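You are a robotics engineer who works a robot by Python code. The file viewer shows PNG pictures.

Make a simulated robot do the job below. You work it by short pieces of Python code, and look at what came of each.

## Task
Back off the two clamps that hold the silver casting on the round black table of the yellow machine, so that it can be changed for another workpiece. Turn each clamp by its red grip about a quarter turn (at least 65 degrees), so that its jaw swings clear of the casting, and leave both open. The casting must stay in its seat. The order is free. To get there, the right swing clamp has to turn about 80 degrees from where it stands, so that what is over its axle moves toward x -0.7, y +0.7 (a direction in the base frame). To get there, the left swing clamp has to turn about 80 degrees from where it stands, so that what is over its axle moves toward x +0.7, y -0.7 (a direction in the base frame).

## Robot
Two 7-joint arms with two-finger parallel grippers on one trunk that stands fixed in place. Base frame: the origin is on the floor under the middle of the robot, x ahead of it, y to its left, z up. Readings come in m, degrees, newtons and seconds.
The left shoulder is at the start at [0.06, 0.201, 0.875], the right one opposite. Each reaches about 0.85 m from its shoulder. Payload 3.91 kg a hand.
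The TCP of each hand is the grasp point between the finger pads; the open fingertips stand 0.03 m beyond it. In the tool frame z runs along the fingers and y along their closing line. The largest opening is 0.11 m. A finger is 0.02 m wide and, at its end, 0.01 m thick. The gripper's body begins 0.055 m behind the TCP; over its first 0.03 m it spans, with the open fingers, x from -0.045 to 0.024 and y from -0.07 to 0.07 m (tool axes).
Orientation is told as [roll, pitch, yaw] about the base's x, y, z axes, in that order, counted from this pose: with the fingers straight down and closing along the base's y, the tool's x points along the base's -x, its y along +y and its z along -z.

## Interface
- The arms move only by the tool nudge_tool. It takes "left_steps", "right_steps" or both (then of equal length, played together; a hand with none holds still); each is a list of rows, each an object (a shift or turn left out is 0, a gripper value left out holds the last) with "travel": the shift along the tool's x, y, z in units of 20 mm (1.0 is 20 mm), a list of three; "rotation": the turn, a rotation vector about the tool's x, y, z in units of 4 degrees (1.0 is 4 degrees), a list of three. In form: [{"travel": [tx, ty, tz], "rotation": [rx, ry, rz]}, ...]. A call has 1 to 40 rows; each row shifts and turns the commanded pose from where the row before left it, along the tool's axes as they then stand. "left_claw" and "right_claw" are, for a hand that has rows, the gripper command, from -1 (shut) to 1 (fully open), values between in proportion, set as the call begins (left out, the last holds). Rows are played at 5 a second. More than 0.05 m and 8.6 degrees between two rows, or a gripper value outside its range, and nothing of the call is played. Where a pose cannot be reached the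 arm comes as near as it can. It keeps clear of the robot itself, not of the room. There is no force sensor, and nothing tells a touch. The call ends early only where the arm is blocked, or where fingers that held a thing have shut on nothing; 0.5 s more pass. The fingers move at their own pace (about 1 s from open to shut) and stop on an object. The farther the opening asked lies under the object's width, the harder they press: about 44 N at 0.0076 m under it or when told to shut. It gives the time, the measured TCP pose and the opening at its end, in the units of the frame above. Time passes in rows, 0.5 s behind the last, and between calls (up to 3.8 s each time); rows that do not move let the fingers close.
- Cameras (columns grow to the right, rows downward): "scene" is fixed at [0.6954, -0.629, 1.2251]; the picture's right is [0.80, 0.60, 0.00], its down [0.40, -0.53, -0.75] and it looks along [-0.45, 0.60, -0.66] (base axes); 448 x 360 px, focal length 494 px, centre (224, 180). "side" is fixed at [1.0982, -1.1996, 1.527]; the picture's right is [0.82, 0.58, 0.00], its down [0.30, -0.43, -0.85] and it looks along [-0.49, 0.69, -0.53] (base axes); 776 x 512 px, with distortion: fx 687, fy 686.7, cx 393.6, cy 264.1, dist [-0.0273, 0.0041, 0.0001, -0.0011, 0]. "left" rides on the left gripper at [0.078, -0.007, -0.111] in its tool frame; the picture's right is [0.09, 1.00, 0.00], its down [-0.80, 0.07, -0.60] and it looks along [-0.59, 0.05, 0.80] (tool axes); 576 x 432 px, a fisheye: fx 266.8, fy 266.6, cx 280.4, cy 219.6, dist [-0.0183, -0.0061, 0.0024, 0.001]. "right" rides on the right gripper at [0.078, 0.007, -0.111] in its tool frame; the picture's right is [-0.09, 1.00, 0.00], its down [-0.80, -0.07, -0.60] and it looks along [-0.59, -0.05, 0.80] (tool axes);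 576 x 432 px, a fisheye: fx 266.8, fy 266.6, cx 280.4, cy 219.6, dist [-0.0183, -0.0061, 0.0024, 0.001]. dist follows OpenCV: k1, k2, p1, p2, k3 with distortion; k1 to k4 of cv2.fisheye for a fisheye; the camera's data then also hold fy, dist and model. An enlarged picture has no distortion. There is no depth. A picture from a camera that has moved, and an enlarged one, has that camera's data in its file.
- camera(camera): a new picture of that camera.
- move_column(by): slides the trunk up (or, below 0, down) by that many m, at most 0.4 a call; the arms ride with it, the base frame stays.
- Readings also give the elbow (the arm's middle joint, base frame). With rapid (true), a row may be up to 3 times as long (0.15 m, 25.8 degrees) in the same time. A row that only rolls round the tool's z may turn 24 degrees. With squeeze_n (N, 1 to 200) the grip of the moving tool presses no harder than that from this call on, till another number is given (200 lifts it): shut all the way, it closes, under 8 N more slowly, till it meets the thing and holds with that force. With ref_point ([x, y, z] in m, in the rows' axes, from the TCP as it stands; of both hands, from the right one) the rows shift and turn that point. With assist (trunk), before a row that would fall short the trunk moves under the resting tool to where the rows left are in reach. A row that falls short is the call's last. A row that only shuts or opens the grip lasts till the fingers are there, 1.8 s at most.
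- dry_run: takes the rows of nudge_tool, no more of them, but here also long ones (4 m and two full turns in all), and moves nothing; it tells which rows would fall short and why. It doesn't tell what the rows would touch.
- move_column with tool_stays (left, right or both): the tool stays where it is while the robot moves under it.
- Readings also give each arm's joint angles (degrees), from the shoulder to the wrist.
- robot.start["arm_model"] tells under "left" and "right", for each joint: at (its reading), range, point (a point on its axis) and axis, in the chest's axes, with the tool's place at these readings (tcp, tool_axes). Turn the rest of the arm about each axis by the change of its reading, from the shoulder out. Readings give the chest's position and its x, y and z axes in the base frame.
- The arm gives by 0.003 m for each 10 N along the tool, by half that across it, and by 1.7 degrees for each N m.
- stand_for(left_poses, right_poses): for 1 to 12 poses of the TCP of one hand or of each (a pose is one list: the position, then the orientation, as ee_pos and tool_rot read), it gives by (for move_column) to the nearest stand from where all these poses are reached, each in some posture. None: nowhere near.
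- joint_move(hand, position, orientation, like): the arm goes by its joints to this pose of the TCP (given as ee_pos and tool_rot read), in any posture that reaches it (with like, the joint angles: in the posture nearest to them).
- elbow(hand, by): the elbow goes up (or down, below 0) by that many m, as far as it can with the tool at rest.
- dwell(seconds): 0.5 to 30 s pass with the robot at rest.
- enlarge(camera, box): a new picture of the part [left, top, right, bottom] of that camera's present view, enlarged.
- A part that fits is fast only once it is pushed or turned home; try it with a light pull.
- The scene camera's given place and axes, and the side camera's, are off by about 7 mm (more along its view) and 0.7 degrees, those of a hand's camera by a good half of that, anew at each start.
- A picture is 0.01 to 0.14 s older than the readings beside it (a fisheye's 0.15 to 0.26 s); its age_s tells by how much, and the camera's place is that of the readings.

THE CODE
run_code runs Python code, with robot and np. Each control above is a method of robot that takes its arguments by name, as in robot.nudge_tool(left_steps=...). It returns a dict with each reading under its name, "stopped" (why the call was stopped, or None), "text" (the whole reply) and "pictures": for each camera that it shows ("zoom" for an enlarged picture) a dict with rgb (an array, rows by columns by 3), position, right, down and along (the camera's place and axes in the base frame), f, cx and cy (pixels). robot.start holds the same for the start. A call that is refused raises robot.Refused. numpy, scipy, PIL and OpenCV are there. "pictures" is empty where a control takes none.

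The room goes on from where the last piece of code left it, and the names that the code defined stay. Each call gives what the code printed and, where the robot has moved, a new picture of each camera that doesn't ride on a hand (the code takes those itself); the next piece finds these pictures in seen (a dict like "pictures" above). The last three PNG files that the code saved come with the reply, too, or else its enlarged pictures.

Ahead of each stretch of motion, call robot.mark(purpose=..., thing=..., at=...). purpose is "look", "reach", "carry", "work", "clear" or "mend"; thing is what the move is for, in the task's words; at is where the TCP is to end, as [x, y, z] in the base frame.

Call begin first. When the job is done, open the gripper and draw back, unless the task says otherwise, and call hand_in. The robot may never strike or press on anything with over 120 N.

Request:
begin()

```text
The code runs in /workdir/runs/start0.
clock: 0.0
left_ee_pos: [0.4456, -0.0247, 0.8665]
left_tool_rot: [0.0, 0.1, -0.1]
left_opening: 0.1099
left_joint angles: [-37.6, 37.5, -2.4, 83.2, -15.6, 71.9, 42.1]
left_elbow: [0.2219, 0.1752, 1.1688]
right_ee_pos: [0.3635, -0.381, 0.8825]
right_tool_rot: [0.1, 0.0, 0.1]
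right_opening: 0.1099
right_joint angles: [8.6, 2.3, -9.3, 101.5, -19.8, 70.9, -12.2]
right_elbow: [0.0749, -0.319, 1.1909]
trunk travel left (down, up): [-0.319, 0.271]
chest position: [0.001, -0.002, 0.8749]
chest axes: [[1.0, 0.0, -0.0015], [0.0, 1.0, 0.0009], [0.0015, -0.0009, 1.0]]
at 0 s; pictures: scene, side
```

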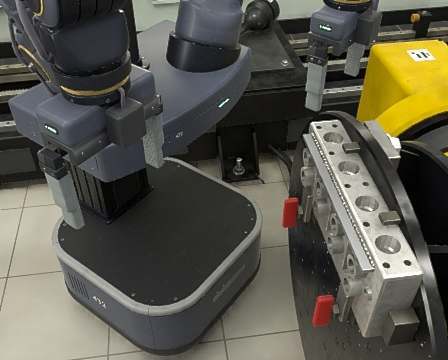

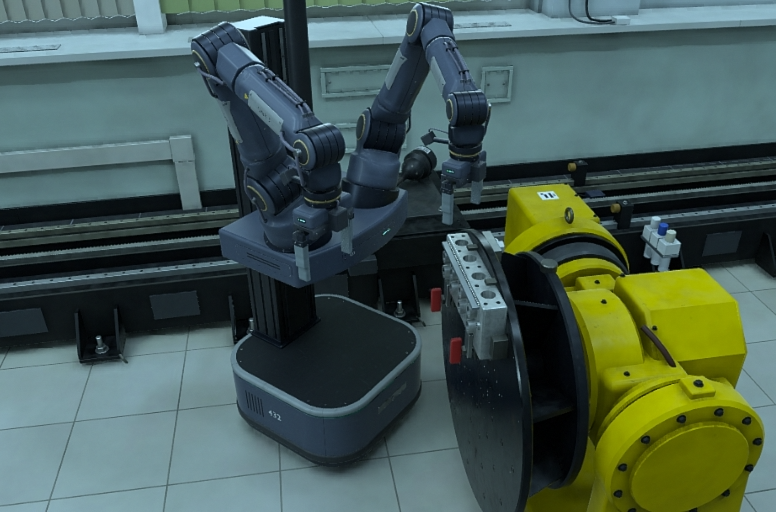

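```python
from PIL import Image
import json
print(robot.start.keys())
print(robot.start['text'] if 'text' in robot.start else '')
print(robot.start['arm_model'])
z1=robot.enlarge(camera='scene',box=[260,100,448,360])
z2=robot.enlarge(camera='side',box=[410,210,560,390])
for k,z in (('z1',z1),('z2',z2)):
    p=z['pictures']['zoom']; print({a:(b if a!='rgb' else b.shape) for a,b in p.items()})
    Image.fromarray(p['rgb']).save(k+'.png')
```

```text
dict_keys(['stopped', 'text', 'clock', 'left_ee_pos', 'left_tool_rot', 'left_opening', 'left_joint angles', 'left_elbow', 'right_ee_pos', 'right_tool_rot', 'right_opening', 'right_joint angles', 'right_elbow', 'trunk travel left (down, up)', 'chest position', 'chest axes', 'pictures', 'arm_model'])
clock: 0.0
left_ee_pos: [0.4456, -0.0247, 0.8665]
left_tool_rot: [0.0, 0.1, -0.1]
left_opening: 0.1099
left_joint angles: [-37.6, 37.5, -2.4, 83.2, -15.6, 71.9, 42.1]
left_elbow: [0.2219, 0.1752, 1.1688]
right_ee_pos: [0.3635, -0.381, 0.8825]
right_tool_rot: [0.1, 0.0, 0.1]
right_opening: 0.1099
right_joint angles: [8.6, 2.3, -9.3, 101.5, -19.8, 70.9, -12.2]
right_elbow: [0.0749, -0.319, 1.1909]
trunk travel left (down, up): [-0.319, 0.271]
chest position: [0.001, -0.002, 0.8749]
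chest axes: [[1.0, 0.0, -0.0015], [0.0, 1.0, 0.0009], [0.0015, -0.0009, 1.0]]
{'left': {'at': [-37.58, 37.55, -2.37, 83.17, -15.56, 71.86, 42.06], 'range': [[-129.0, 129.0], [-84.0, 118.0], [-147.0, 147.0], [2.0, 152.0], [-164.0, 164.0], [-115.0, 115.0], [-172.0, 172.0]], 'point': [[0.0589, 0.1469, -0.151], [0.0587, 0.2022, 0.0001], [0.1075, 0.1945, 0.0887], [0.2215, 0.1764, 0.2952], [0.292, 0.1128, 0.2643], [0.4418, -0.0223, 0.1987], [0.442, -0.0224, 0.1287]], 'axis': [[-0.0014, 0.3438, 0.9391], [0.6103, 0.7442, -0.2715], [-0.4817, 0.0765, -0.873], [0.5838, 0.771, -0.2545], [-0.7063, 0.6369, 0.3092], [0.6699, 0.7425, 0.0007], [-0.0021, 0.001, 1.0]], 'slides': [False, False, False, False, False, False, False], 'tcp': [0.4422, -0.0225, -0.0063], 'tool_axes': [[-1.0, 0.0, -0.0021], [0.0, 1.0, -0.001], [0.0021, -0.001, -1.0]]}, 'right': {'at': [8.59, 2.33, -9.3, 101.48, -19.79, 70.91, -12.21], 'range': [[-129.0, 129.0], [-84.0, 118.0], [-147.0, 147.0], [2.0, 152.0], [-164.0, 164.0], [-115.0, 115.0], [-172.0, 172.0]], 'point': [[0.0589, -0.1456, -0.1507], [0.0587, -0.2006, 0.0005], [0.0626, -0.2358, 0.0955], [0.0718, -0.318, 0.3172], [0.1641, -0.338, 0.2847], [0.3602, -0.3805, 0.2158], [0.3603, -0.3806, 0.1458]], 'axis': [[0.0014, 0.342, -0.9397], [0.1489, 0.9291, 0.3384], [0.0388, -0.3475, 0.9369], [0.3067, 0.8965, 0.3198], [0.9243, -0.2003, -0.3249], [0.2116, 0.9774, -0.0005], [0.002, -0.0009, -1.0]], 'slides': [False, False, False, False, False, False, False], 'tcp': [0.3606, -0.3807, 0.0108], 'tool_axes': [[-1.0, 0.0, -0.002], [0.0, 1.0, -0.0009], [0.002, -0.0009, -1.0]]}}
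{'position': array([ 0.6954, -0.629 ,  1.2251]), 'right': array([0.8014, 0.5981, 0.    ]), 'down': array([ 0.395 , -0.5293, -0.7509]), 'along': array([-0.4491,  0.6018, -0.6604]), 'f': 684.8, 'cx': 137.8, 'cy': 110.8, 'age_s': 0.113, 'rgb': (360, 448, 3)}
{'position': array([ 1.0982, -1.1996,  1.527 ]), 'right': array([0.8157, 0.5785, 0.    ]), 'down': array([ 0.3038, -0.4282, -0.8511]), 'along': array([-0.4924,  0.6942, -0.525 ]), 'f': 1951.7, 'cx': 127.4, 'cy': 154.1, 'age_s': 0.124, 'rgb': (513, 776, 3)}
at 0 s; pictures: z1.png, z2.png
```

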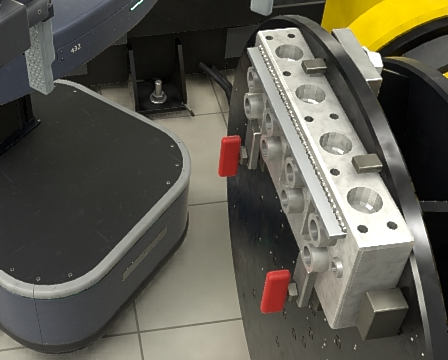

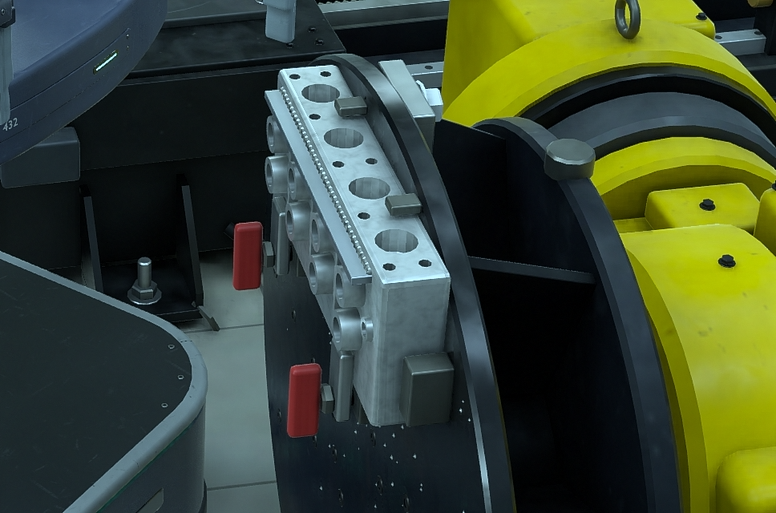

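```python
Z={}
def zoom(name,cam,box):
    p=robot.enlarge(camera=cam,box=box)['pictures']['zoom']; Z[name]=p
    print(name,{a:(b if a!='rgb' else b.shape) for a,b in p.items()})
    return p
zoom('scL','scene',[270,180,345,240]); zoom('scR','scene',[300,275,375,335])
zoom('siL','side',[405,270,535,356]); zoom('siR','side',[415,310,545,396])
a=np.hstack([Z['scL']['rgb'],Z['scR']['rgb']])
Image.fromarray(a).resize((a.shape[1]*2,a.shape[0]*2),Image.LANCZOS).save('a.png')
Image.fromarray(Z['siL']['rgb']).save('b.png')
Image.fromarray(Z['siR']['rgb']).save('c.png')
```

```text
scL {'position': array([ 0.6954, -0.629 ,  1.2251]), 'right': array([0.8014, 0.5981, 0.    ]), 'down': array([ 0.395 , -0.5293, -0.7509]), 'along': array([-0.4491,  0.6018, -0.6604]), 'f': 2954.1, 'cx': -274.8, 'cy': 0.8, 'age_s': 0.113, 'rgb': (360, 448, 3)}
scR {'position': array([ 0.6954, -0.629 ,  1.2251]), 'right': array([0.8014, 0.5981, 0.    ]), 'down': array([ 0.395 , -0.5293, -0.7509]), 'along': array([-0.4491,  0.6018, -0.6604]), 'f': 2954.1, 'cx': -454.0, 'cy': -566.7, 'age_s': 0.113, 'rgb': (360, 448, 3)}
siL {'position': array([ 1.0982, -1.1996,  1.527 ]), 'right': array([0.8157, 0.5785, 0.    ]), 'down': array([ 0.3038, -0.4282, -0.8511]), 'along': array([-0.4924,  0.6942, -0.525 ]), 'f': 4086.7, 'cx': -67.7, 'cy': -35.2, 'age_s': 0.124, 'rgb': (513, 776, 3)}
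siR {'position': array([ 1.0982, -1.1996,  1.527 ]), 'right': array([0.8157, 0.5785, 0.    ]), 'down': array([ 0.3038, -0.4282, -0.8511]), 'along': array([-0.4924,  0.6942, -0.525 ]), 'f': 4078.7, 'cx': -126.7, 'cy': -272.7, 'age_s': 0.124, 'rgb': (513, 776, 3)}
at 0 s; pictures: a.png, b.png, c.png
```

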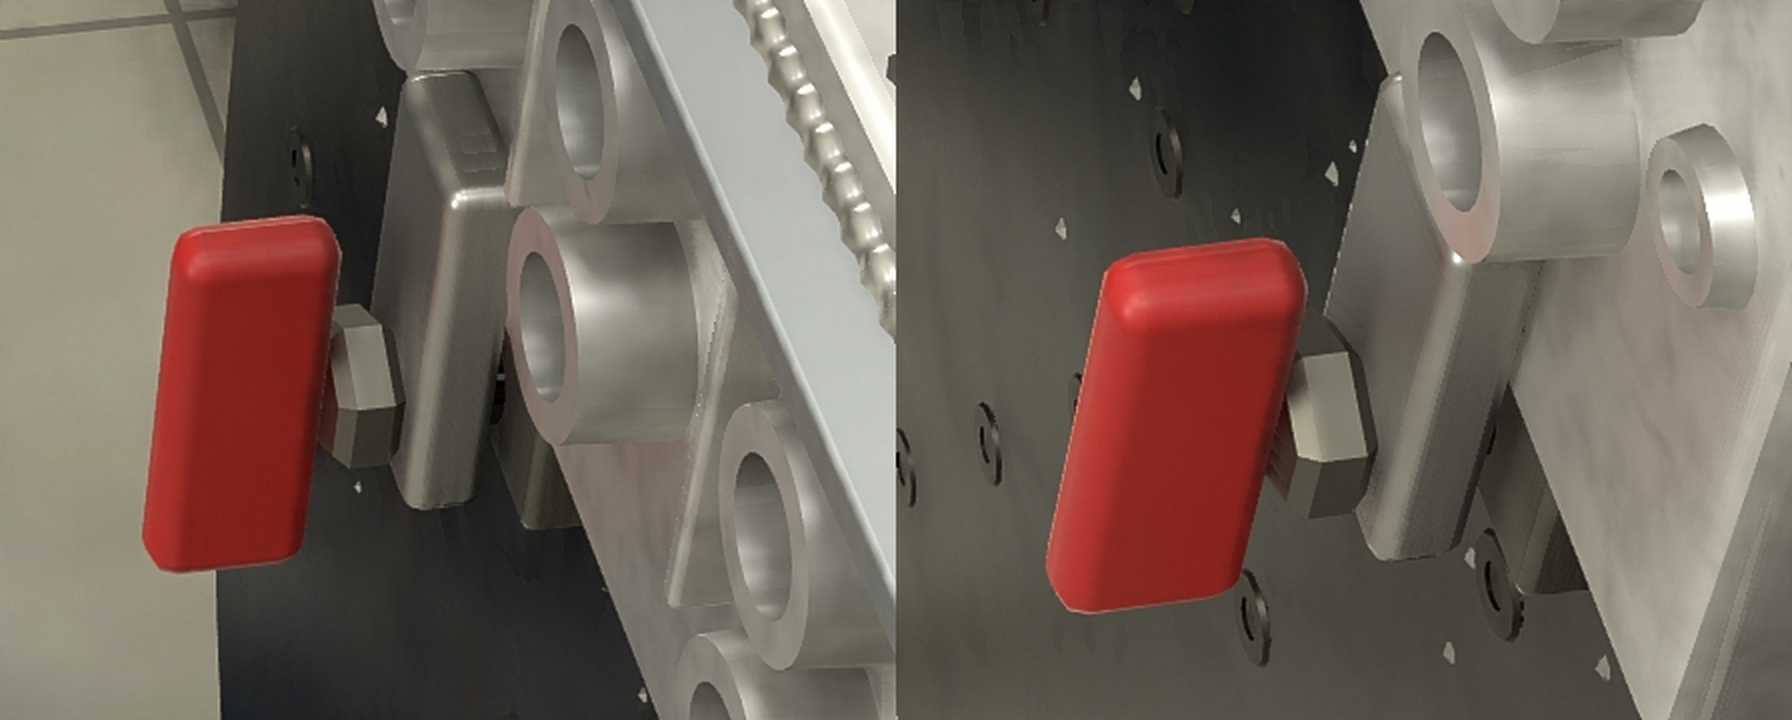

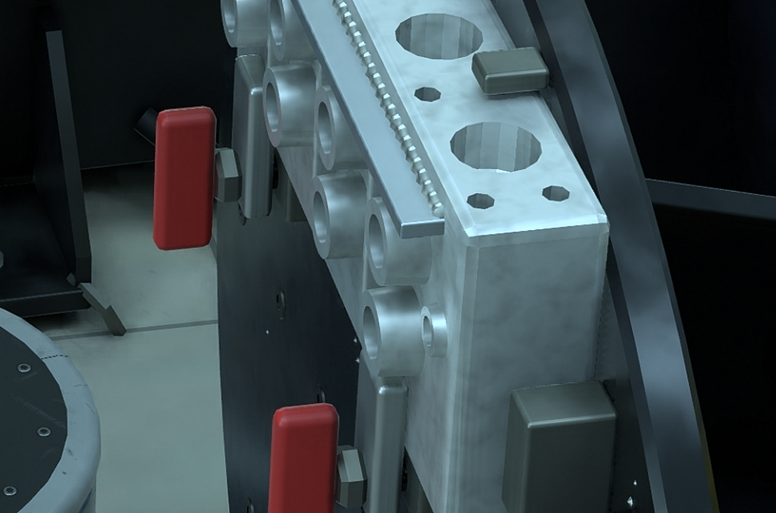

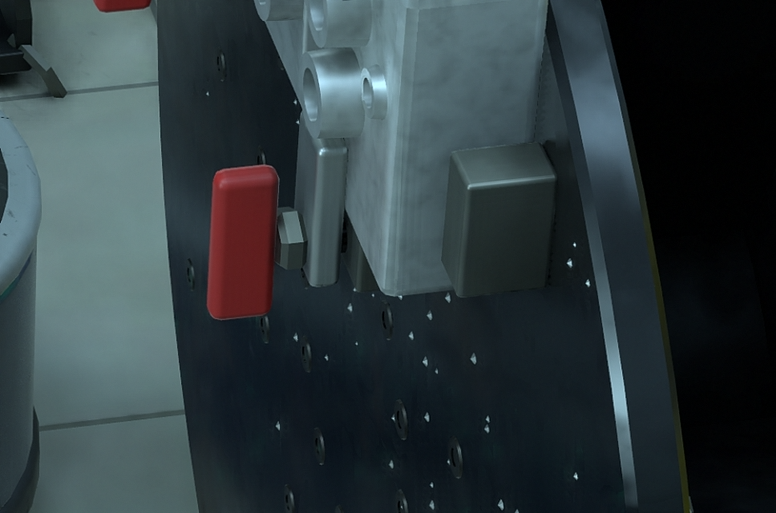

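```python
for c in ('left','right'):
    p=robot.camera(camera=c)['pictures'][c]; Z[c+'0']=p
    print({a:(b if a!='rgb' else b.shape) for a,b in p.items()})
    Image.fromarray(p['rgb']).resize((1152,864),Image.LANCZOS).save(c+'0.png')
```

```text
{'position': array([ 0.3666, -0.0327,  0.977 ]), 'right': array([-0.0886,  0.996 ,  0.002 ]), 'down': array([0.8019, 0.0701, 0.5935]), 'along': array([ 0.591 ,  0.0542, -0.8048]), 'f': 266.8, 'cx': 280.4, 'cy': 219.6, 'fy': 266.6, 'dist': array([-0.0183, -0.0061,  0.0024,  0.001 ]), 'model': 'fisheye', 'age_s': 0.22, 'rgb': (432, 576, 3)}
{'position': array([ 0.2835, -0.3745,  0.9945]), 'right': array([8.93e-02, 9.96e-01, 5.00e-04]), 'down': array([ 0.7999, -0.072 ,  0.5958]), 'along': array([ 0.5935, -0.0528, -0.8032]), 'f': 266.8, 'cx': 280.4, 'cy': 219.6, 'fy': 266.6, 'dist': array([-0.0183, -0.0061,  0.0024,  0.001 ]), 'model': 'fisheye', 'age_s': 0.237, 'rgb': (432, 576, 3)}
at 0 s; pictures: left0.png, right0.png
```

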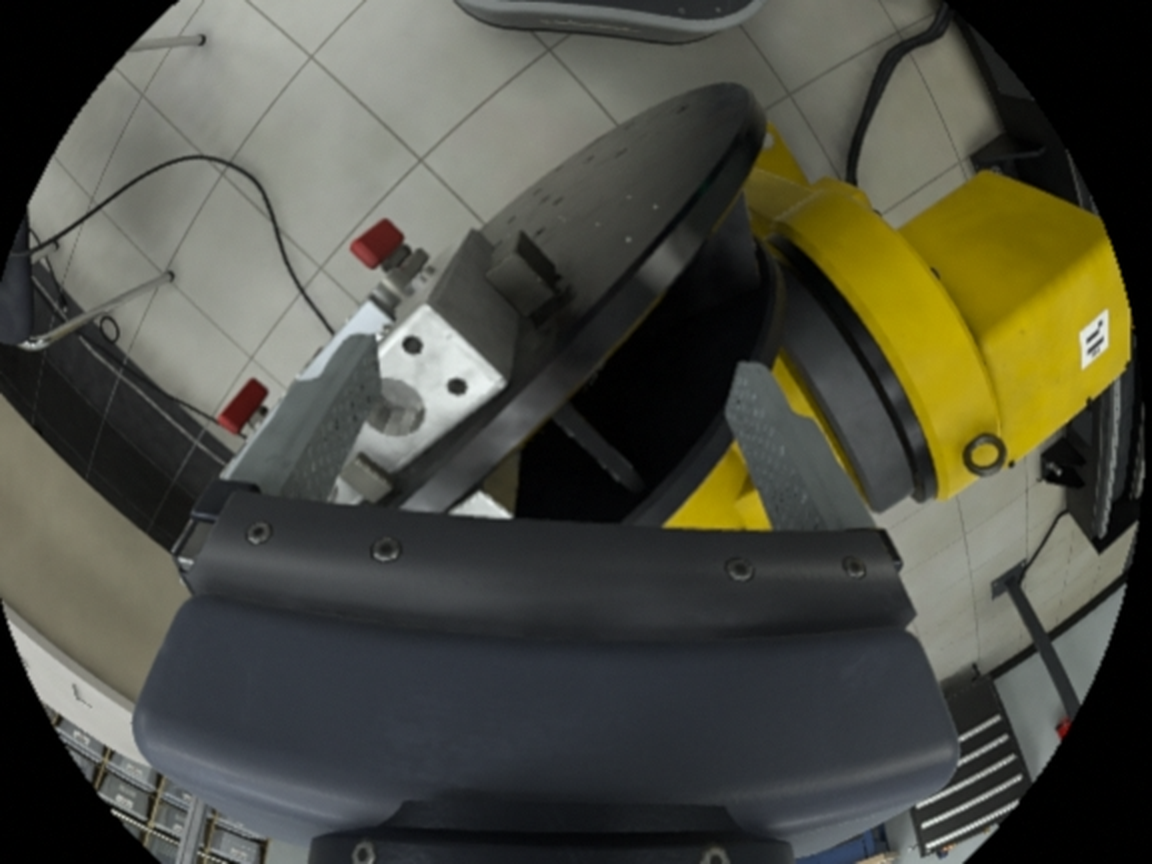

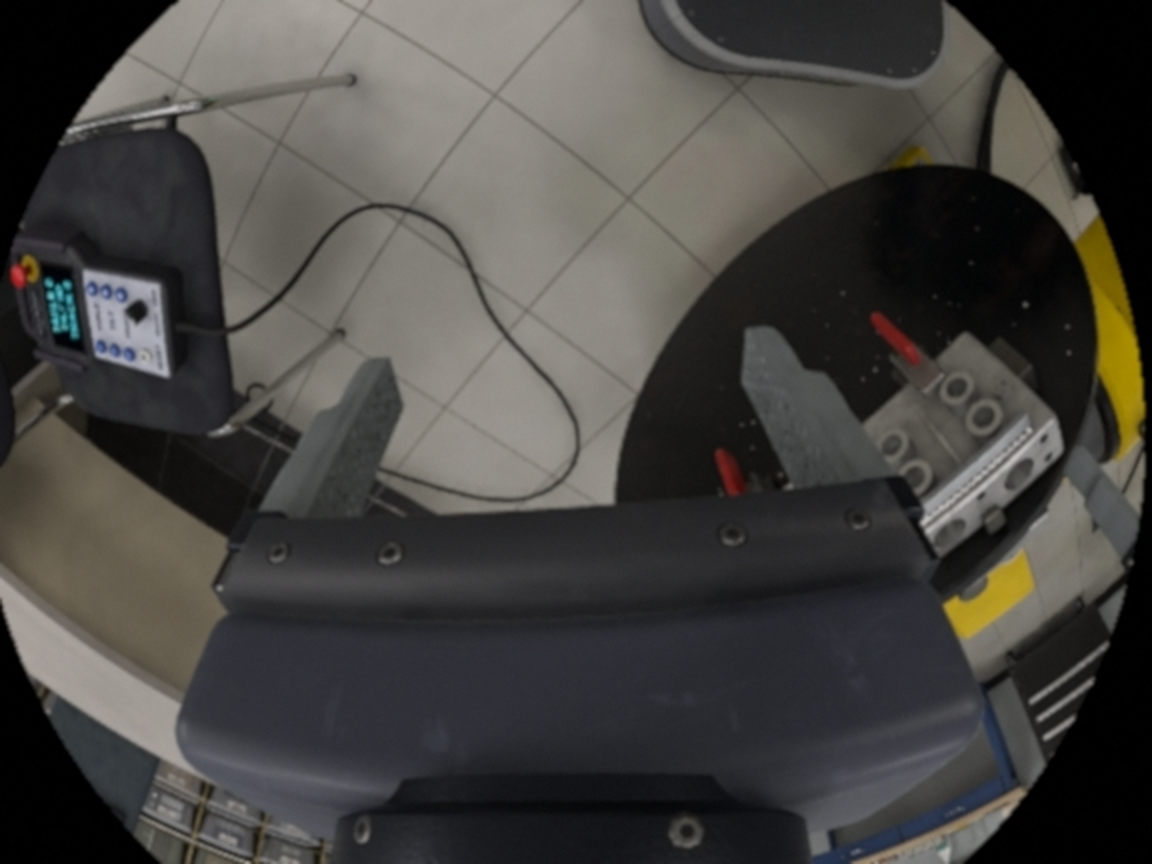

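```python
zoom('lL','left',[155,90,251,162]); zoom('lR','left',[80,165,176,237]); zoom('rL','right',[410,140,506,212])
for k in ('lL','lR','rL'): Image.fromarray(Z[k]['rgb']).resize((1152,864),Image.LANCZOS).save(k+'.png')
```

```text
lL {'position': array([ 0.3666, -0.0327,  0.977 ]), 'right': array([-0.0886,  0.996 ,  0.002 ]), 'down': array([0.8019, 0.0701, 0.5935]), 'along': array([ 0.591 ,  0.0542, -0.8048]), 'f': 1273.1, 'cx': 719.4, 'cy': 800.4, 'age_s': 0.22, 'rgb': (576, 576, 3)}
lR {'position': array([ 0.3666, -0.0327,  0.977 ]), 'right': array([-0.0886,  0.996 ,  0.002 ]), 'down': array([0.8019, 0.0701, 0.5935]), 'along': array([ 0.591 ,  0.0542, -0.8048]), 'f': 1034.7, 'cx': 1005.1, 'cy': 382.2, 'age_s': 0.22, 'rgb': (576, 576, 3)}
rL {'position': array([ 0.2835, -0.3745,  0.9945]), 'right': array([8.93e-02, 9.96e-01, 5.00e-04]), 'down': array([ 0.7999, -0.072 ,  0.5958]), 'along': array([ 0.5935, -0.0528, -0.8032]), 'f': 836.1, 'cx': -444.2, 'cy': 481.0, 'age_s': 0.237, 'rgb': (576, 576, 3)}
at 0 s; pictures: lL.png, lR.png, rL.png
```

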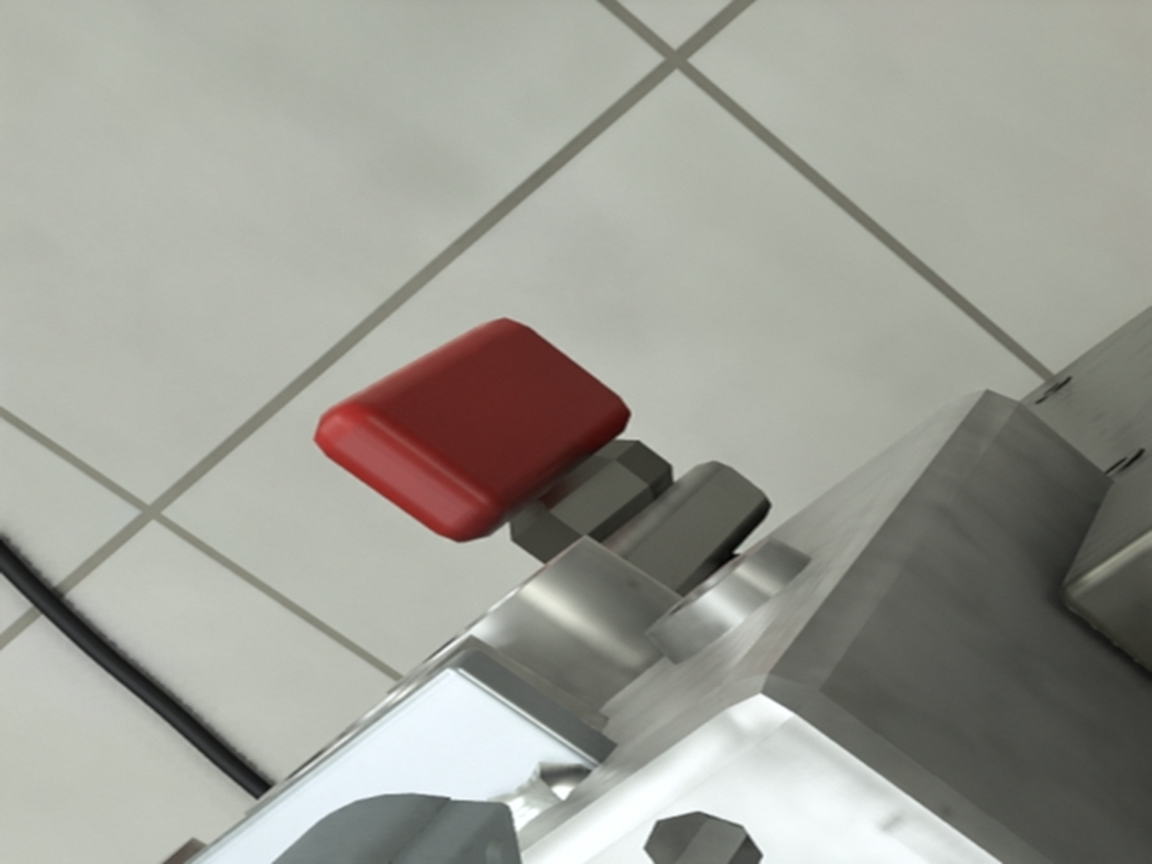

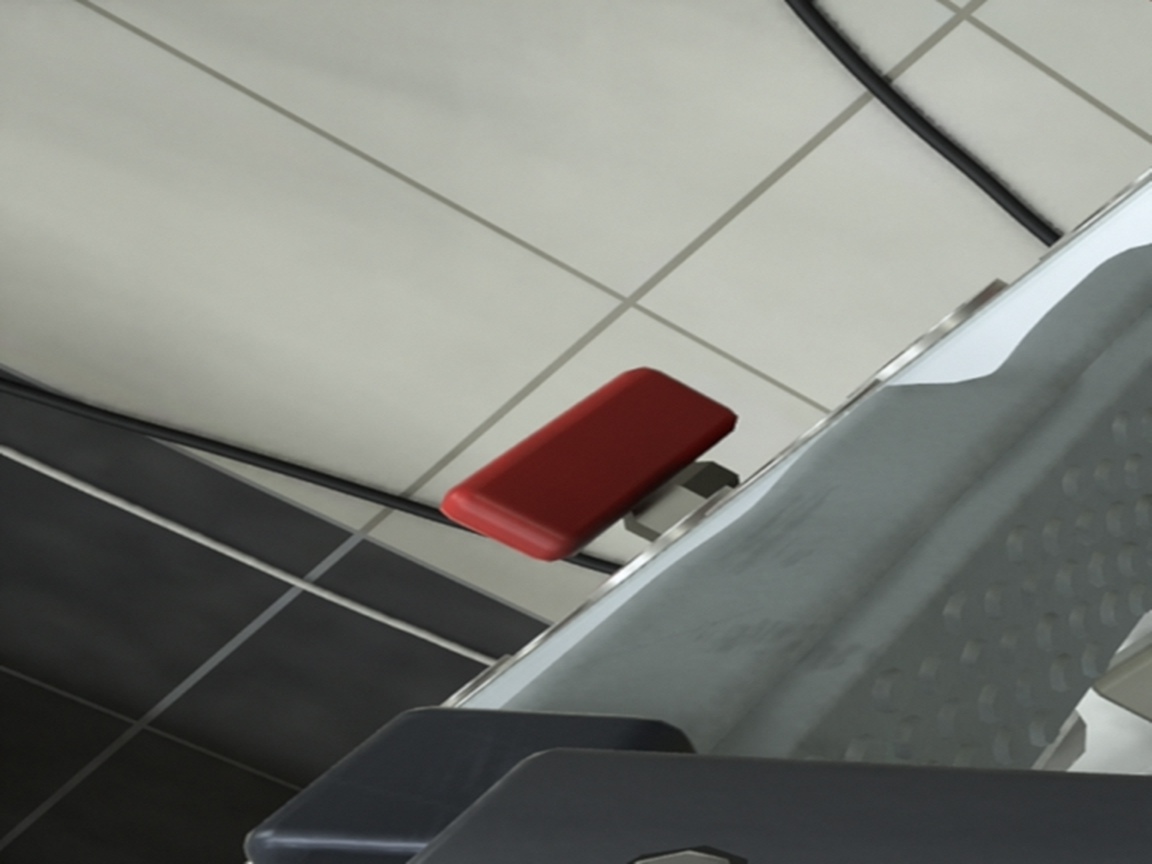

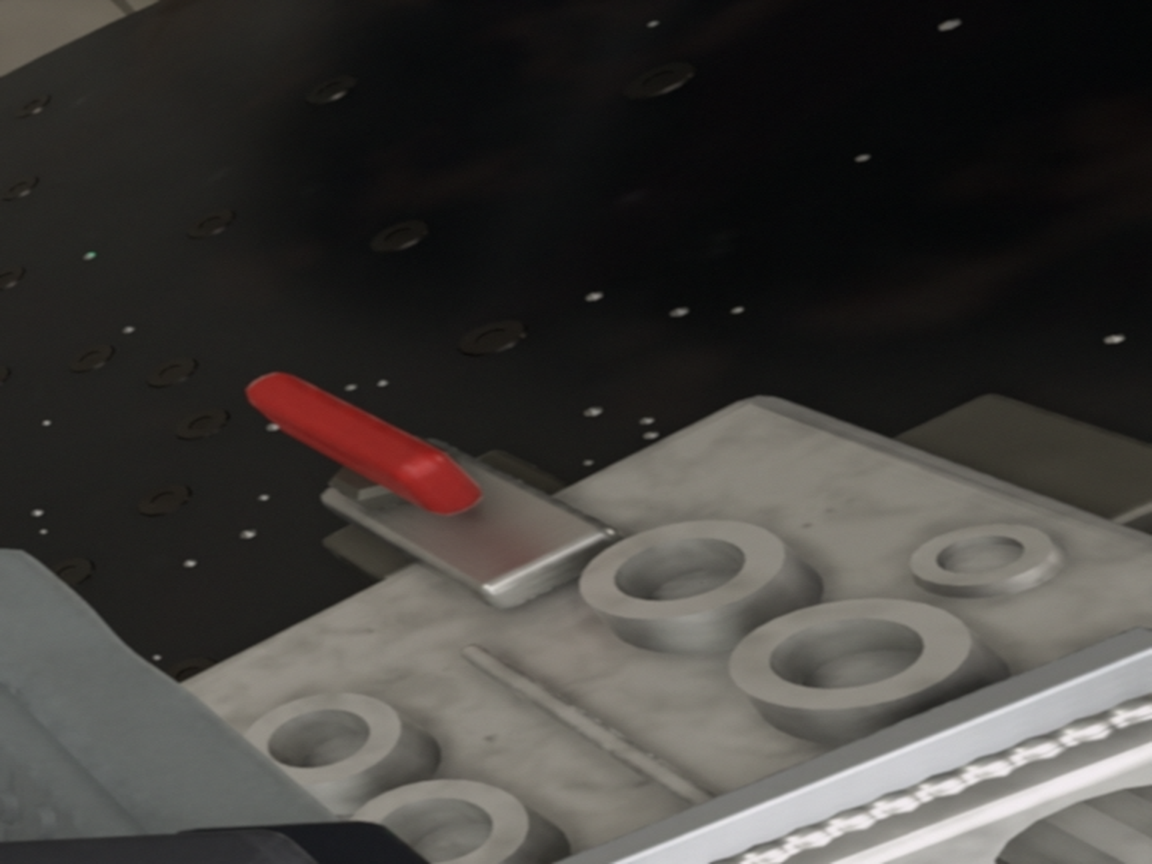

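```python
import cv2
from scipy.optimize import least_squares
from scipy.spatial.transform import Rotation as Rot
def redmask(p,near=None):
    im=p['rgb'].astype(float)
    m=((im[...,0]>1.7*im[...,1])&(im[...,0]>1.5*im[...,2])&(im[...,0]>45)).astype(np.uint8)
    m=cv2.morphologyEx(m,cv2.MORPH_OPEN,np.ones((5,5),np.uint8))
    n,l,s,c=cv2.connectedComponentsWithStats(m)
    idx=[i for i in range(1,n) if s[i,4]>300]
    if near is None: i=max(idx,key=lambda i:s[i,4])
    else: i=min(idx,key=lambda i:np.linalg.norm(c[i]-near))
    return (l==i),c[i]
def ray(p,u,v):
    d=p['along']+p['right']*(u-p['cx'])/p['f']+p['down']*(v-p['cy'])/p['f']; return d/np.linalg.norm(d)
def tri(obs):
    A=np.zeros((3,3));b=np.zeros(3)
    for p,(u,v) in obs:
        d=ray(p,u,v);M=np.eye(3)-np.outer(d,d);A+=M;b+=M@p['position']
    x=np.linalg.solve(A,b)
    return x,[np.linalg.norm(np.cross(x-p['position'],ray(p,*uv))) for p,uv in obs]
M={}
for k,near in (('scL',None),('scR',None),('siL',(180,180)),('siR',(240,240)),('lL',None),('lR',None),('rL',None)):
    M[k]=redmask(Z[k],near); print(k,M[k][1],M[k][0].sum())
cL=tri([(Z[k],M[k][1]) for k in ('scL','siL','lL','rL')]);cR=tri([(Z[k],M[k][1]) for k in ('scR','siR','lR')])
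print(cL,cR)
angs=np.linspace(0,2*np.pi,48,endpoint=False);D=np.c_[np.cos(angs),np.sin(angs)]
def sup(mask):
    v,u=np.nonzero(mask);return (np.c_[u,v]@D.T).max(0)+0.3
S={k:sup(M[k][0]) for k in M}
sph=np.array([[np.cos(a)*np.cos(b),np.sin(a)*np.cos(b),np.sin(b)] for a in np.linspace(0,2*np.pi,16,endpoint=False) for b in np.linspace(-np.pi/2,np.pi/2,9)])
sg=np.array([[i,j,k] for i in(-1,1) for j in(-1,1) for k in(-1,1)])
def boxpts(c,yaw,pitch,roll,hs,r):
    R=Rot.from_euler('ZYX',[yaw,pitch,roll],degrees=True).as_matrix()
    P=((sg*(np.array(hs)-r))[:,None,:]+r*sph[None]).reshape(-1,3)
    return c+P@R.T
def proj(p,P,e=np.zeros(6)):
    Rc=np.array([p['right'],p['down'],p['along']])
    q=(np.atleast_2d(P)-p['position'])@Rc.T-e[:3]
    q=q@Rot.from_rotvec(np.radians(e[3:])).as_matrix()
    return np.c_[p['cx']+p['f']*q[:,0]/q[:,2],p['cy']+p['f']*q[:,1]/q[:,2]]
camof={'sc':0,'si':1,'l':2,'r':3}
def unpack(x): return x[0:3],x[3:6],x[6],x[7],x[8],x[9],x[10:13],x[13],x[14:].reshape(4,6)
views=[('scL',0,'L'),('scR',0,'R'),('siL',1,'L'),('siR',1,'R'),('lL',2,'L'),('lR',2,'R'),('rL',3,'L')]
def res(x):
    L,R_,yaw,pit,rl,rr,hs,r,E=unpack(x);out=[]
    P={'L':boxpts(L,yaw,pit,rl,hs,r),'R':boxpts(R_,yaw,pit,rr,hs,r)}
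    for k,ci,w in views:
        out.append(((proj(Z[k],P[w],E[ci])@D.T).max(0)-S[k])/2.0)
    for i in range(4):
        s=1 if i<2 else .55
        out.append(E[i,:3]/(0.004*s));out.append(E[i,3:]/(0.4*s))
    return np.concatenate(out)
x0=np.r_[cL[0],cR[0],45,0,0,0,0.013,0.006,0.035,0.004,np.zeros(24)]
sol=least_squares(res,x0,x_scale=np.r_[[.001]*6,[1]*4,[.001]*4,([.001]*3+[.1]*3)*4])
np.set_printoptions(precision=4,suppress=True)
print(unpack(sol.x),sol.cost)
print(np.sqrt(np.diag(np.linalg.inv(sol.jac.T@sol.jac)))[:14])
d=sol.x[0:3]-sol.x[3:6];print(d,np.linalg.norm(d),np.degrees(np.arctan2(d[1],d[0]))-90)
```

```text
scL [120.10464379 196.59129025] 14191
scR [139.37194849 211.33807391] 17860
siL [182.89936289 178.4129502 ] 7691
siR [241.66132846 242.10382631] 9304
lL [235.72346092 285.37325926] 13141
lR [292.74475175 308.91647229] 9003
rL [181.30809743 294.9716919 ] 4557
(array([ 0.45244951, -0.13200017,  0.67279204]), [np.float64(0.004561383528889551), np.float64(0.00529512132465413), np.float64(0.003312491182490466), np.float64(0.003216056154329108)]) (array([ 0.57977202, -0.25894675,  0.6728047 ]), [np.float64(0.004639974757737971), np.float64(0.004619373466830951), np.float64(0.0016464602774096488)])
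(array([ 0.4518, -0.1338,  0.6697]), array([ 0.5787, -0.2604,  0.6698]), np.float64(44.50967981086519), np.float64(-0.2157228539468115), np.float64(-0.08159203785655175), np.float64(-0.20589572336183967), array([0.0106, 0.0049, 0.0293]), np.float64(0.0036593671451106064), array([[-0.0005,  0.0029, -0.0004, -0.3096, -0.1511, -0.1522],
       [-0.0003, -0.0009,  0.0011,  0.0434, -0.1055,  0.0774],
       [ 0.0016,  0.    , -0.0027,  0.164 ,  0.0103,  0.1253],
       [-0.0009,  0.0005,  0.0024, -0.1473, -0.1374, -0.0161]])) 27.663283458420402
[0.0018 0.0019 0.0026 0.0019 0.002  0.0023 0.5615 0.2032 0.2623 0.311
 0.0001 0.0002 0.0003 0.0003]
[-0.1269  0.1267 -0.0001] 0.17928262676487222 45.05030138442956
at 0 s; pictures: none, as the robot has not moved
```

```python
from scipy.spatial.transform import Slerp
gL=sol.x[0:3].copy();gR=sol.x[3:6].copy()
n=np.array([np.cos(np.radians(45)),np.sin(np.radians(45)),0]);up=np.array([0,0,1.]);lft=np.cross(up,n)
R0=np.diag([-1.,1,-1])
def rot2R(r): return Rot.from_euler('xyz',r,degrees=True).as_matrix()@R0
def R2rot(R): return Rot.from_matrix(R@R0.T).as_euler('xyz',degrees=True)
def pose(r,h='right'): return np.array(r[h+'_ee_pos'],float),rot2R(r[h+'_tool_rot'])
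def rows_from(ps):
    out=[]
    for (p,R),(q,Q) in zip(ps[:-1],ps[1:]):
        out.append({'travel':(R.T@(q-p)/0.02).tolist(),'rotation':(np.degrees(Rot.from_matrix(R.T@Q).as_rotvec())/4).tolist()})
    return out
def Rz(a): return Rot.from_euler('z',a,degrees=True).as_matrix()
def bez(C,t):
    C=[np.array(c,float) for c in C]
    while len(C)>1: C=[(1-t)*a+t*b for a,b in zip(C[:-1],C[1:])]
    return C[0]
def ease(t): return 0.5-0.5*np.cos(np.pi*np.clip(t,0,1))
def path(C,Ra,Rb,N,r0=0,r1=1):
    sl=Slerp([0,1],Rot.from_matrix([Ra,Rb]))
    return [(bez(C,ease(t)),sl(ease((t-r0)/(r1-r0))).as_matrix()) for t in np.linspace(0,1,N+1)]
Rg=np.c_[-up,np.cross(n,-up),n];print(Rg,np.linalg.det(Rg))
p0,Rs=pose(robot.start)
ps=path([p0,gR-0.14*n+0.02*up,gR-0.075*n],Rs,Rg,20)
full=ps+[(gR-0.022*n,Rg),(gR-0.022*n,Rg@Rz(-40)),(gR-0.022*n,Rg@Rz(-82)),(gR-0.075*n,Rg@Rz(-82)),(gL-0.075*n,Rg),(gL-0.022*n,Rg),(gL-0.022*n,Rg@Rz(40)),(gL-0.022*n,Rg@Rz(82)),(gL-0.08*n,Rg@Rz(82)),(gL-0.14*n-0.04*lft+0.04*up,Rg@Rz(82))]
d=robot.dry_run(right_steps=rows_from(full));print(d['text'])
for k in (20,23,25,28):
    print(k,robot.dry_run(right_steps=rows_from(full[:k+1]))['text'])
```

```text
[[-0.     -0.7071  0.7071]
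 [-0.      0.7071  0.7071]
 [-1.      0.      0.    ]] 1.0
every row is in reach
20 every row is in reach
23 every row is in reach
25 every row is in reach
28 every row is in reach
at 0 s; pictures: scene, side
```

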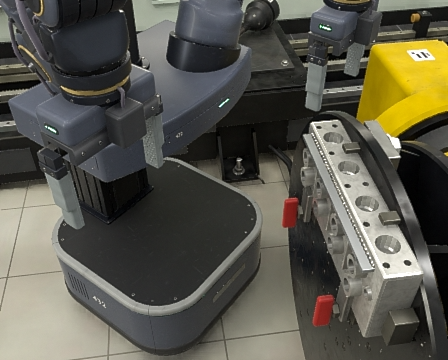

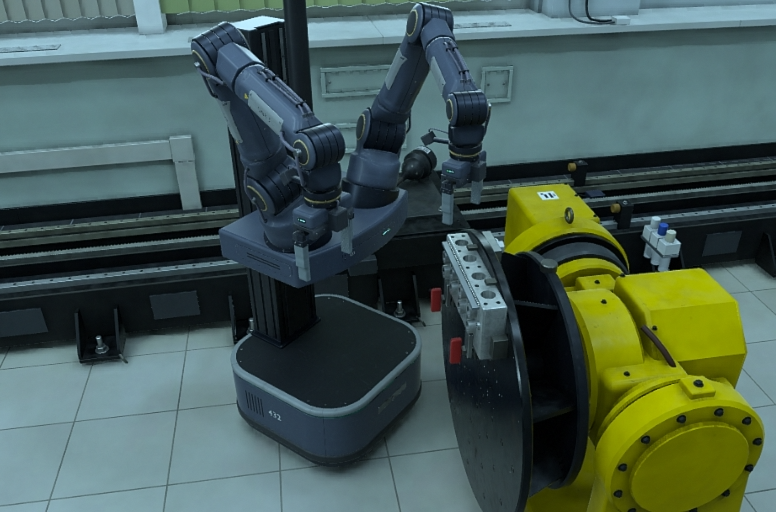

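```python
AM=robot.start['arm_model']['right'];chest=np.array(robot.start['chest position']);CA=np.array(robot.start['chest axes']).T
def fk(q,dz=0):
    R=np.eye(3);t=np.zeros(3);pts=[]
    for i in range(7):
        a=np.array(AM['axis'][i]);a/=np.linalg.norm(a);c=np.array(AM['point'][i]);pts.append(chest+CA@(R@c+t)+dz*up)
        Q=Rot.from_rotvec(a*np.radians(q[i]-AM['at'][i])).as_matrix()
        t=R@(c-Q@c)+t;R=R@Q
    return chest+CA@(R@np.array(AM['tcp'])+t)+dz*up,CA@R@np.array(AM['tool_axes']).T,pts
def ik(p,R,q0,dz=0):
    def f(q):
        a,B,_=fk(q,dz);return np.r_[(a-p)*1000,np.degrees(Rot.from_matrix(B.T@R).as_rotvec())*3,(q-q0)*0.02]
    s=least_squares(f,q0,bounds=np.array(AM['range']).T);return s.x,np.linalg.norm(s.fun[:6])
q=np.array(AM['at'])
for i,(p,R) in enumerate(full):
    q,e=ik(p,R,q)
    if i%2==0 or i>20: print(i,p,q.round(0),round(e,2),fk(q)[2][3],fk(q)[2][5])
def fray(p,u,v):
    K=np.array([[p['f'],0,p['cx']],[0,p['fy'],p['cy']],[0,0,1]])
    x=cv2.fisheye.undistortPoints(np.array([[[u,v]]],float),K,np.array(p['dist']))[0,0]
    d=p['along']+p['right']*x[0]+p['down']*x[1];return d/np.linalg.norm(d)
for uv in ((175,39),(170,166)):
    p=Z['right0'];d=fray(p,*uv);print(p['position']-d*p['position'][2]/d[2])
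```

```text
0 [ 0.3635 -0.381   0.8825] [  9.   3.  -9. 102. -20.  71. -12.] 0.0 [ 0.0757 -0.3206  1.1915] [ 0.3635 -0.3813  1.0875]
2 [ 0.3691 -0.3799  0.8732] [  9.   3. -10. 103. -18.  67. -14.] 0.0 [ 0.0777 -0.321   1.1912] [ 0.3618 -0.3834  1.078 ]
4 [ 0.385  -0.3767  0.8473] [ 11.   5. -10. 106. -13.  57. -21.] 0.0 [ 0.0858 -0.3231  1.1899] [ 0.3566 -0.3898  1.0499]
6 [ 0.4084 -0.3711  0.8104] [ 17.   8. -10. 110.  -1.  42. -36.] 0.01 [ 0.1044 -0.3302  1.1849] [ 0.3488 -0.4007  1.0043]
8 [ 0.4354 -0.3632  0.77  ] [ 32.  14.  -0. 113.  24.  30. -68.] 0.01 [ 0.1311 -0.3563  1.1676] [ 0.3411 -0.4153  0.9444]
10 [ 0.4621 -0.3533  0.733 ] [  54.   26.   20.  113.   51.   25. -107.] 0.02 [ 0.1449 -0.4182  1.1211] [ 0.3374 -0.431   0.8759]
12 [ 0.4855 -0.3423  0.7042] [  68.   41.   34.  109.   62.   27. -134.] 0.01 [ 0.1435 -0.4818  1.0463] [ 0.341  -0.4446  0.8076]
14 [ 0.5037 -0.3314  0.6854] [  71.   53.   38.  103.   62.   34. -146.] 0.0 [ 0.1467 -0.5133  0.9759] [ 0.3515 -0.4535  0.7483]
16 [ 0.5162 -0.322   0.6752] [  71.   62.   39.   97.   58.   43. -151.] 0.0 [ 0.1551 -0.523   0.9256] [ 0.3652 -0.4575  0.7044]
18 [ 0.5234 -0.3157  0.6709] [  71.   67.   39.   92.   56.   49. -153.] 0.0 [ 0.1627 -0.5239  0.896 ] [ 0.3764 -0.4585  0.6783]
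20 [ 0.5256 -0.3135  0.6698] [  70.   69.   39.   90.   55.   51. -154.] 0.0 [ 0.1657 -0.5234  0.8863] [ 0.3807 -0.4585  0.6698]
21 [ 0.5631 -0.276   0.6698] [  65.   73.   42.   88.   57.   45. -155.] 0.0 [ 0.1972 -0.5114  0.8706] [ 0.4182 -0.421   0.6698]
22 [ 0.5631 -0.276   0.6698] [  76.   86.   63.   88.   21.   33. -172.] 0.02 [ 0.1439 -0.5169  0.7835] [ 0.4182 -0.421   0.6698]
23 [ 0.5631 -0.276   0.6698] [  81.  108.   88.   88.  -37.   37. -172.] 0.03 [ 0.1095 -0.4666  0.67  ] [ 0.4182 -0.421   0.6699]
24 [ 0.5256 -0.3135  0.6698] [  88.  107.   89.   90.  -37.   43. -172.] 0.0 [ 0.069  -0.4711  0.6699] [ 0.3807 -0.4585  0.6699]
25 [ 0.3988 -0.1868  0.6697] [ 101.   97.   60.  123.   -3.   16. -129.] 0.01 [-0.0049 -0.4977  0.7234] [ 0.2539 -0.3318  0.6697]
26 [ 0.4362 -0.1493  0.6697] [  92.  102.   62.  121.   -3.    8. -129.] 0.0 [ 0.0494 -0.4896  0.6967] [ 0.2913 -0.2943  0.6697]
27 [ 0.4362 -0.1493  0.6697] [  91.  100.   60.  121.   17.    8. -108.] 0.0 [ 0.0563 -0.4961  0.7073] [ 0.2913 -0.2943  0.6696]
28 [ 0.4362 -0.1493  0.6697] [ 89.  97.  58. 121.  37.  10. -85.] 0.01 [ 0.0654 -0.5034  0.7209] [ 0.2913 -0.2943  0.6696]
29 [ 0.3952 -0.1904  0.6697] [ 96.  88.  54. 123.  35.  20. -82.] 0.0 [ 0.0223 -0.5223  0.7718] [ 0.2503 -0.3353  0.6696]
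30 [ 0.3811 -0.2611  0.7097] [101.  72.  57. 122.  35.  34. -71.] 0.01 [-0.0022 -0.5348  0.8645] [ 0.2361 -0.406   0.7096]
[ 0.1664 -0.7495  0.    ]
[ 0.6879 -0.8895  0.    ]
at 0 s; pictures: none, as the robot has not moved
```

```python
Ru=Rg@Rz(180)
def mkfull(Rg,N=28):
    ps=path([p0,gR-0.14*n+0.02*up,gR-0.075*n],Rs,Rg,N)
    return ps+[(gR-0.022*n,Rg),(gR-0.022*n,Rg@Rz(-40)),(gR-0.022*n,Rg@Rz(-82)),(gR-0.075*n,Rg@Rz(-82)),(gL-0.075*n,Rg),(gL-0.022*n,Rg),(gL-0.022*n,Rg@Rz(40)),(gL-0.022*n,Rg@Rz(82)),(gL-0.08*n,Rg@Rz(82)),(gL-0.14*n-0.04*lft+0.04*up,Rg@Rz(82))]
full=mkfull(Ru)
print(max(np.linalg.norm(r['rotation'])*4 for r in rows_from(full[:29])))
q=np.array(AM['at'])
for i,(p,R) in enumerate(full):
    q,e=ik(p,R,q)
    if i%2==0 or i>28: print(i,p,q.round(0),round(e,2),fk(q)[2][3],fk(q)[2][5])
print(robot.dry_run(right_steps=rows_from(full))['text'])
```

```text
8.318976540054788
0 [ 0.3635 -0.381   0.8825] [  9.   3.  -9. 102. -20.  71. -12.] 0.0 [ 0.0757 -0.3206  1.1915] [ 0.3635 -0.3813  1.0875]
2 [ 0.3664 -0.3805  0.8777] [  9.   4. -10. 101. -18.  71. -12.] 0.0 [ 0.0825 -0.3216  1.1907] [ 0.3682 -0.3853  1.0826]
4 [ 0.3748 -0.3788  0.8638] [ 11.   7. -10.  99. -14.  71. -11.] 0.0 [ 0.1024 -0.325   1.1873] [ 0.3814 -0.3973  1.0679]
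6 [ 0.388  -0.376   0.8425] [ 13.  13. -11.  96.  -7.  71. -11.] 0.0 [ 0.1326 -0.3318  1.1789] [ 0.4004 -0.4167  1.0431]
8 [ 0.4048 -0.372   0.8161] [ 17.  20. -12.  92.   2.  73.  -9.] 0.0 [ 0.1682 -0.3437  1.1625] [ 0.4208 -0.4421  1.008 ]
10 [ 0.4236 -0.3668  0.7872] [ 22.  27. -11.  87.  12.  76.  -7.] 0.0 [ 0.2029 -0.3609  1.1372] [ 0.4379 -0.4703  0.9636]
12 [ 0.4432 -0.3605  0.7588] [ 28.  35. -10.  83.  23.  78.  -3.] 0.0 [ 0.2312 -0.3817  1.1048] [ 0.4479 -0.4967  0.912 ]
14 [ 0.4621 -0.3533  0.733 ] [33. 42. -8. 80. 33. 80.  2.] 0.0 [ 0.2502 -0.4029  1.0697] [ 0.4488 -0.5159  0.8571]
16 [ 0.4793 -0.3455  0.7114] [37. 48. -6. 78. 43. 81.  7.] 0.0 [ 0.2602 -0.4216  1.0366] [ 0.4412 -0.5244  0.8041]
18 [ 0.494  -0.3375  0.695 ] [40. 52. -4. 79. 53. 80. 11.] 0.0 [ 0.2636 -0.4366  1.0091] [ 0.428  -0.5212  0.7578]
20 [ 0.5059 -0.3299  0.6834] [43. 56. -1. 82. 62. 78. 14.] 0.0 [ 0.2632 -0.4476  0.9883] [ 0.413  -0.5087  0.7214]
22 [ 0.5148 -0.3232  0.6762] [45. 58.  1. 85. 70. 76. 16.] 0.0 [ 0.2613 -0.4554  0.9735] [ 0.3993 -0.4914  0.696 ]
24 [ 0.5209 -0.318   0.6722] [47. 59.  3. 88. 76. 74. 16.] 0.0 [ 0.2594 -0.4605  0.9638] [ 0.389  -0.4747  0.6803]
26 [ 0.5245 -0.3146  0.6703] [48. 60.  5. 90. 81. 73. 16.] 0.0 [ 0.258  -0.4634  0.9583] [ 0.3828 -0.4627  0.6723]
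28 [ 0.5256 -0.3135  0.6698] [48. 61.  5. 90. 82. 73. 16.] 0.0 [ 0.2576 -0.4643  0.9565] [ 0.3807 -0.4585  0.6698]
29 [ 0.5631 -0.276   0.6698] [43. 63.  8. 88. 86. 68. 16.] 0.0 [ 0.2804 -0.4479  0.9485] [ 0.4182 -0.421   0.6698]
30 [ 0.5631 -0.276   0.6698] [ 44.  63.   9.  88.  85.  67. -24.] 0.01 [ 0.2782 -0.4503  0.9471] [ 0.4182 -0.421   0.6698]
31 [ 0.5631 -0.276   0.6698] [ 44.  63.  10.  88.  85.  67. -66.] 0.01 [ 0.2754 -0.4532  0.9453] [ 0.4182 -0.421   0.6698]
32 [ 0.5256 -0.3135  0.6698] [ 49.  61.   7.  90.  81.  72. -66.] 0.0 [ 0.2521 -0.4692  0.9538] [ 0.3807 -0.4584  0.6698]
33 [ 0.3988 -0.1868  0.6697] [ 52.  62.   7. 123.  90.  69. -19.] 0.01 [ 0.2443 -0.4768  0.9458] [ 0.2538 -0.3318  0.6697]
34 [ 0.4362 -0.1493  0.6697] [ 46.  65.  12. 121.  99.  66. -21.] 0.0 [ 0.2735 -0.4575  0.9351] [ 0.2913 -0.2943  0.6697]
35 [ 0.4362 -0.1493  0.6697] [ 48.  65.  14. 121.  98.  64.  19.] 0.01 [ 0.2667 -0.4641  0.9303] [ 0.2913 -0.2943  0.6697]
36 [ 0.4362 -0.1493  0.6697] [ 49.  66.  16. 121.  97.  62.  60.] 0.01 [ 0.26   -0.4702  0.9255] [ 0.2913 -0.2943  0.6697]
37 [ 0.3952 -0.1904  0.6697] [ 56.  62.  11. 123.  88.  66.  63.] 0.0 [ 0.2275 -0.4887  0.9404] [ 0.2503 -0.3353  0.6697]
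38 [ 0.3811 -0.2611  0.7097] [ 60.  49.   6. 122.  78.  73.  78.] 0.0 [ 0.1875 -0.4863  1.0073] [ 0.2362 -0.4061  0.7097]
every row is in reach
at 0 s; pictures: scene, side
```

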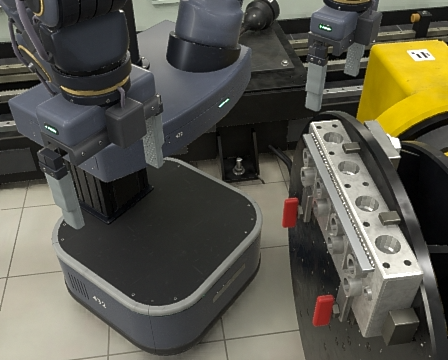

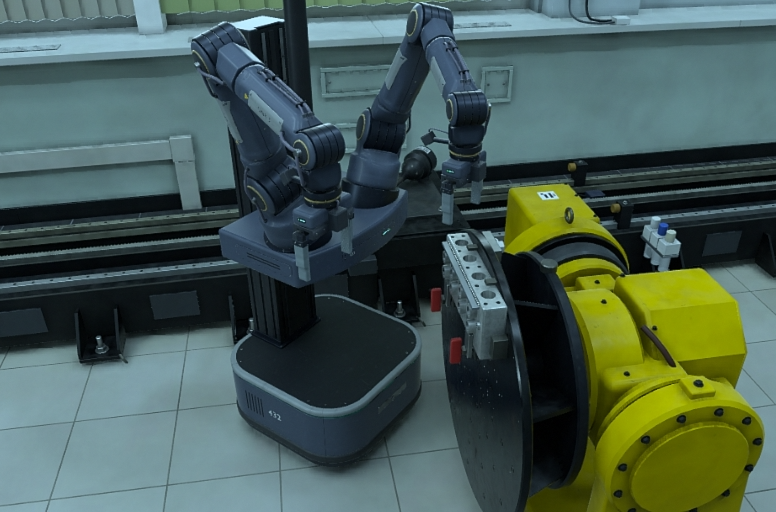

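```python
def ease(t,a=0.2):
    t=float(np.clip(t,0,1));v=1/(1-a)
    return v*t*t/(2*a) if t<a else (1-v*(1-t)**2/(2*a) if t>1-a else v*(t-a/2))
def claw(w): return -1+2*w/0.11
ps=path([p0,gR-0.14*n+0.02*up,gR-0.07*n],Rs,Ru,24)
print(max(np.linalg.norm(r['rotation'])*4 for r in rows_from(ps)))
robot.mark(purpose='reach',thing='red grip of the right swing clamp',at=(gR-0.021*n).tolist())
r=robot.nudge_tool(right_steps=rows_from(ps),right_claw=claw(0.04));print(r['text'])
cmd=ps[-1];p,R=pose(r);print(p-cmd[0],np.degrees(Rot.from_matrix(cmd[1].T@R).as_rotvec()))
Z['r1']=robot.camera(camera='right')['pictures']['right']
Image.fromarray(Z['r1']['rgb']).resize((1152,864),Image.LANCZOS).save('r1.png')
```

```text
7.739598186983401
clock: 5.9
left_ee_pos: [0.4459, -0.0248, 0.8669]
left_tool_rot: [0.1, 0.1, -0.1]
left_opening: 0.1099
left_joint angles: [-37.6, 37.5, -2.4, 83.1, -15.6, 72.0, 42.0]
left_elbow: [0.2216, 0.1744, 1.171]
right_ee_pos: [0.5282, -0.3118, 0.6705]
right_tool_rot: [89.8, 89.9, -45.4]
right_opening: 0.0402
right_joint angles: [47.2, 60.2, 4.9, 90.7, 82.8, 73.0, 15.7]
right_elbow: [0.2598, -0.4611, 0.9606]
right joints allow a turn about the tool's z of: [150.0, -190.0]
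trunk travel left (down, up): [-0.319, 0.271]
chest position: [0.0014, -0.0023, 0.8749]
chest axes: [[1.0, 0.0, -0.002], [0.0, 1.0, 0.0012], [0.002, -0.0012, 1.0]]
[-0.001  -0.0019  0.0007] [-0.2    -0.0005 -0.1   ]
at 6 s; pictures: scene, side, r1.png
```

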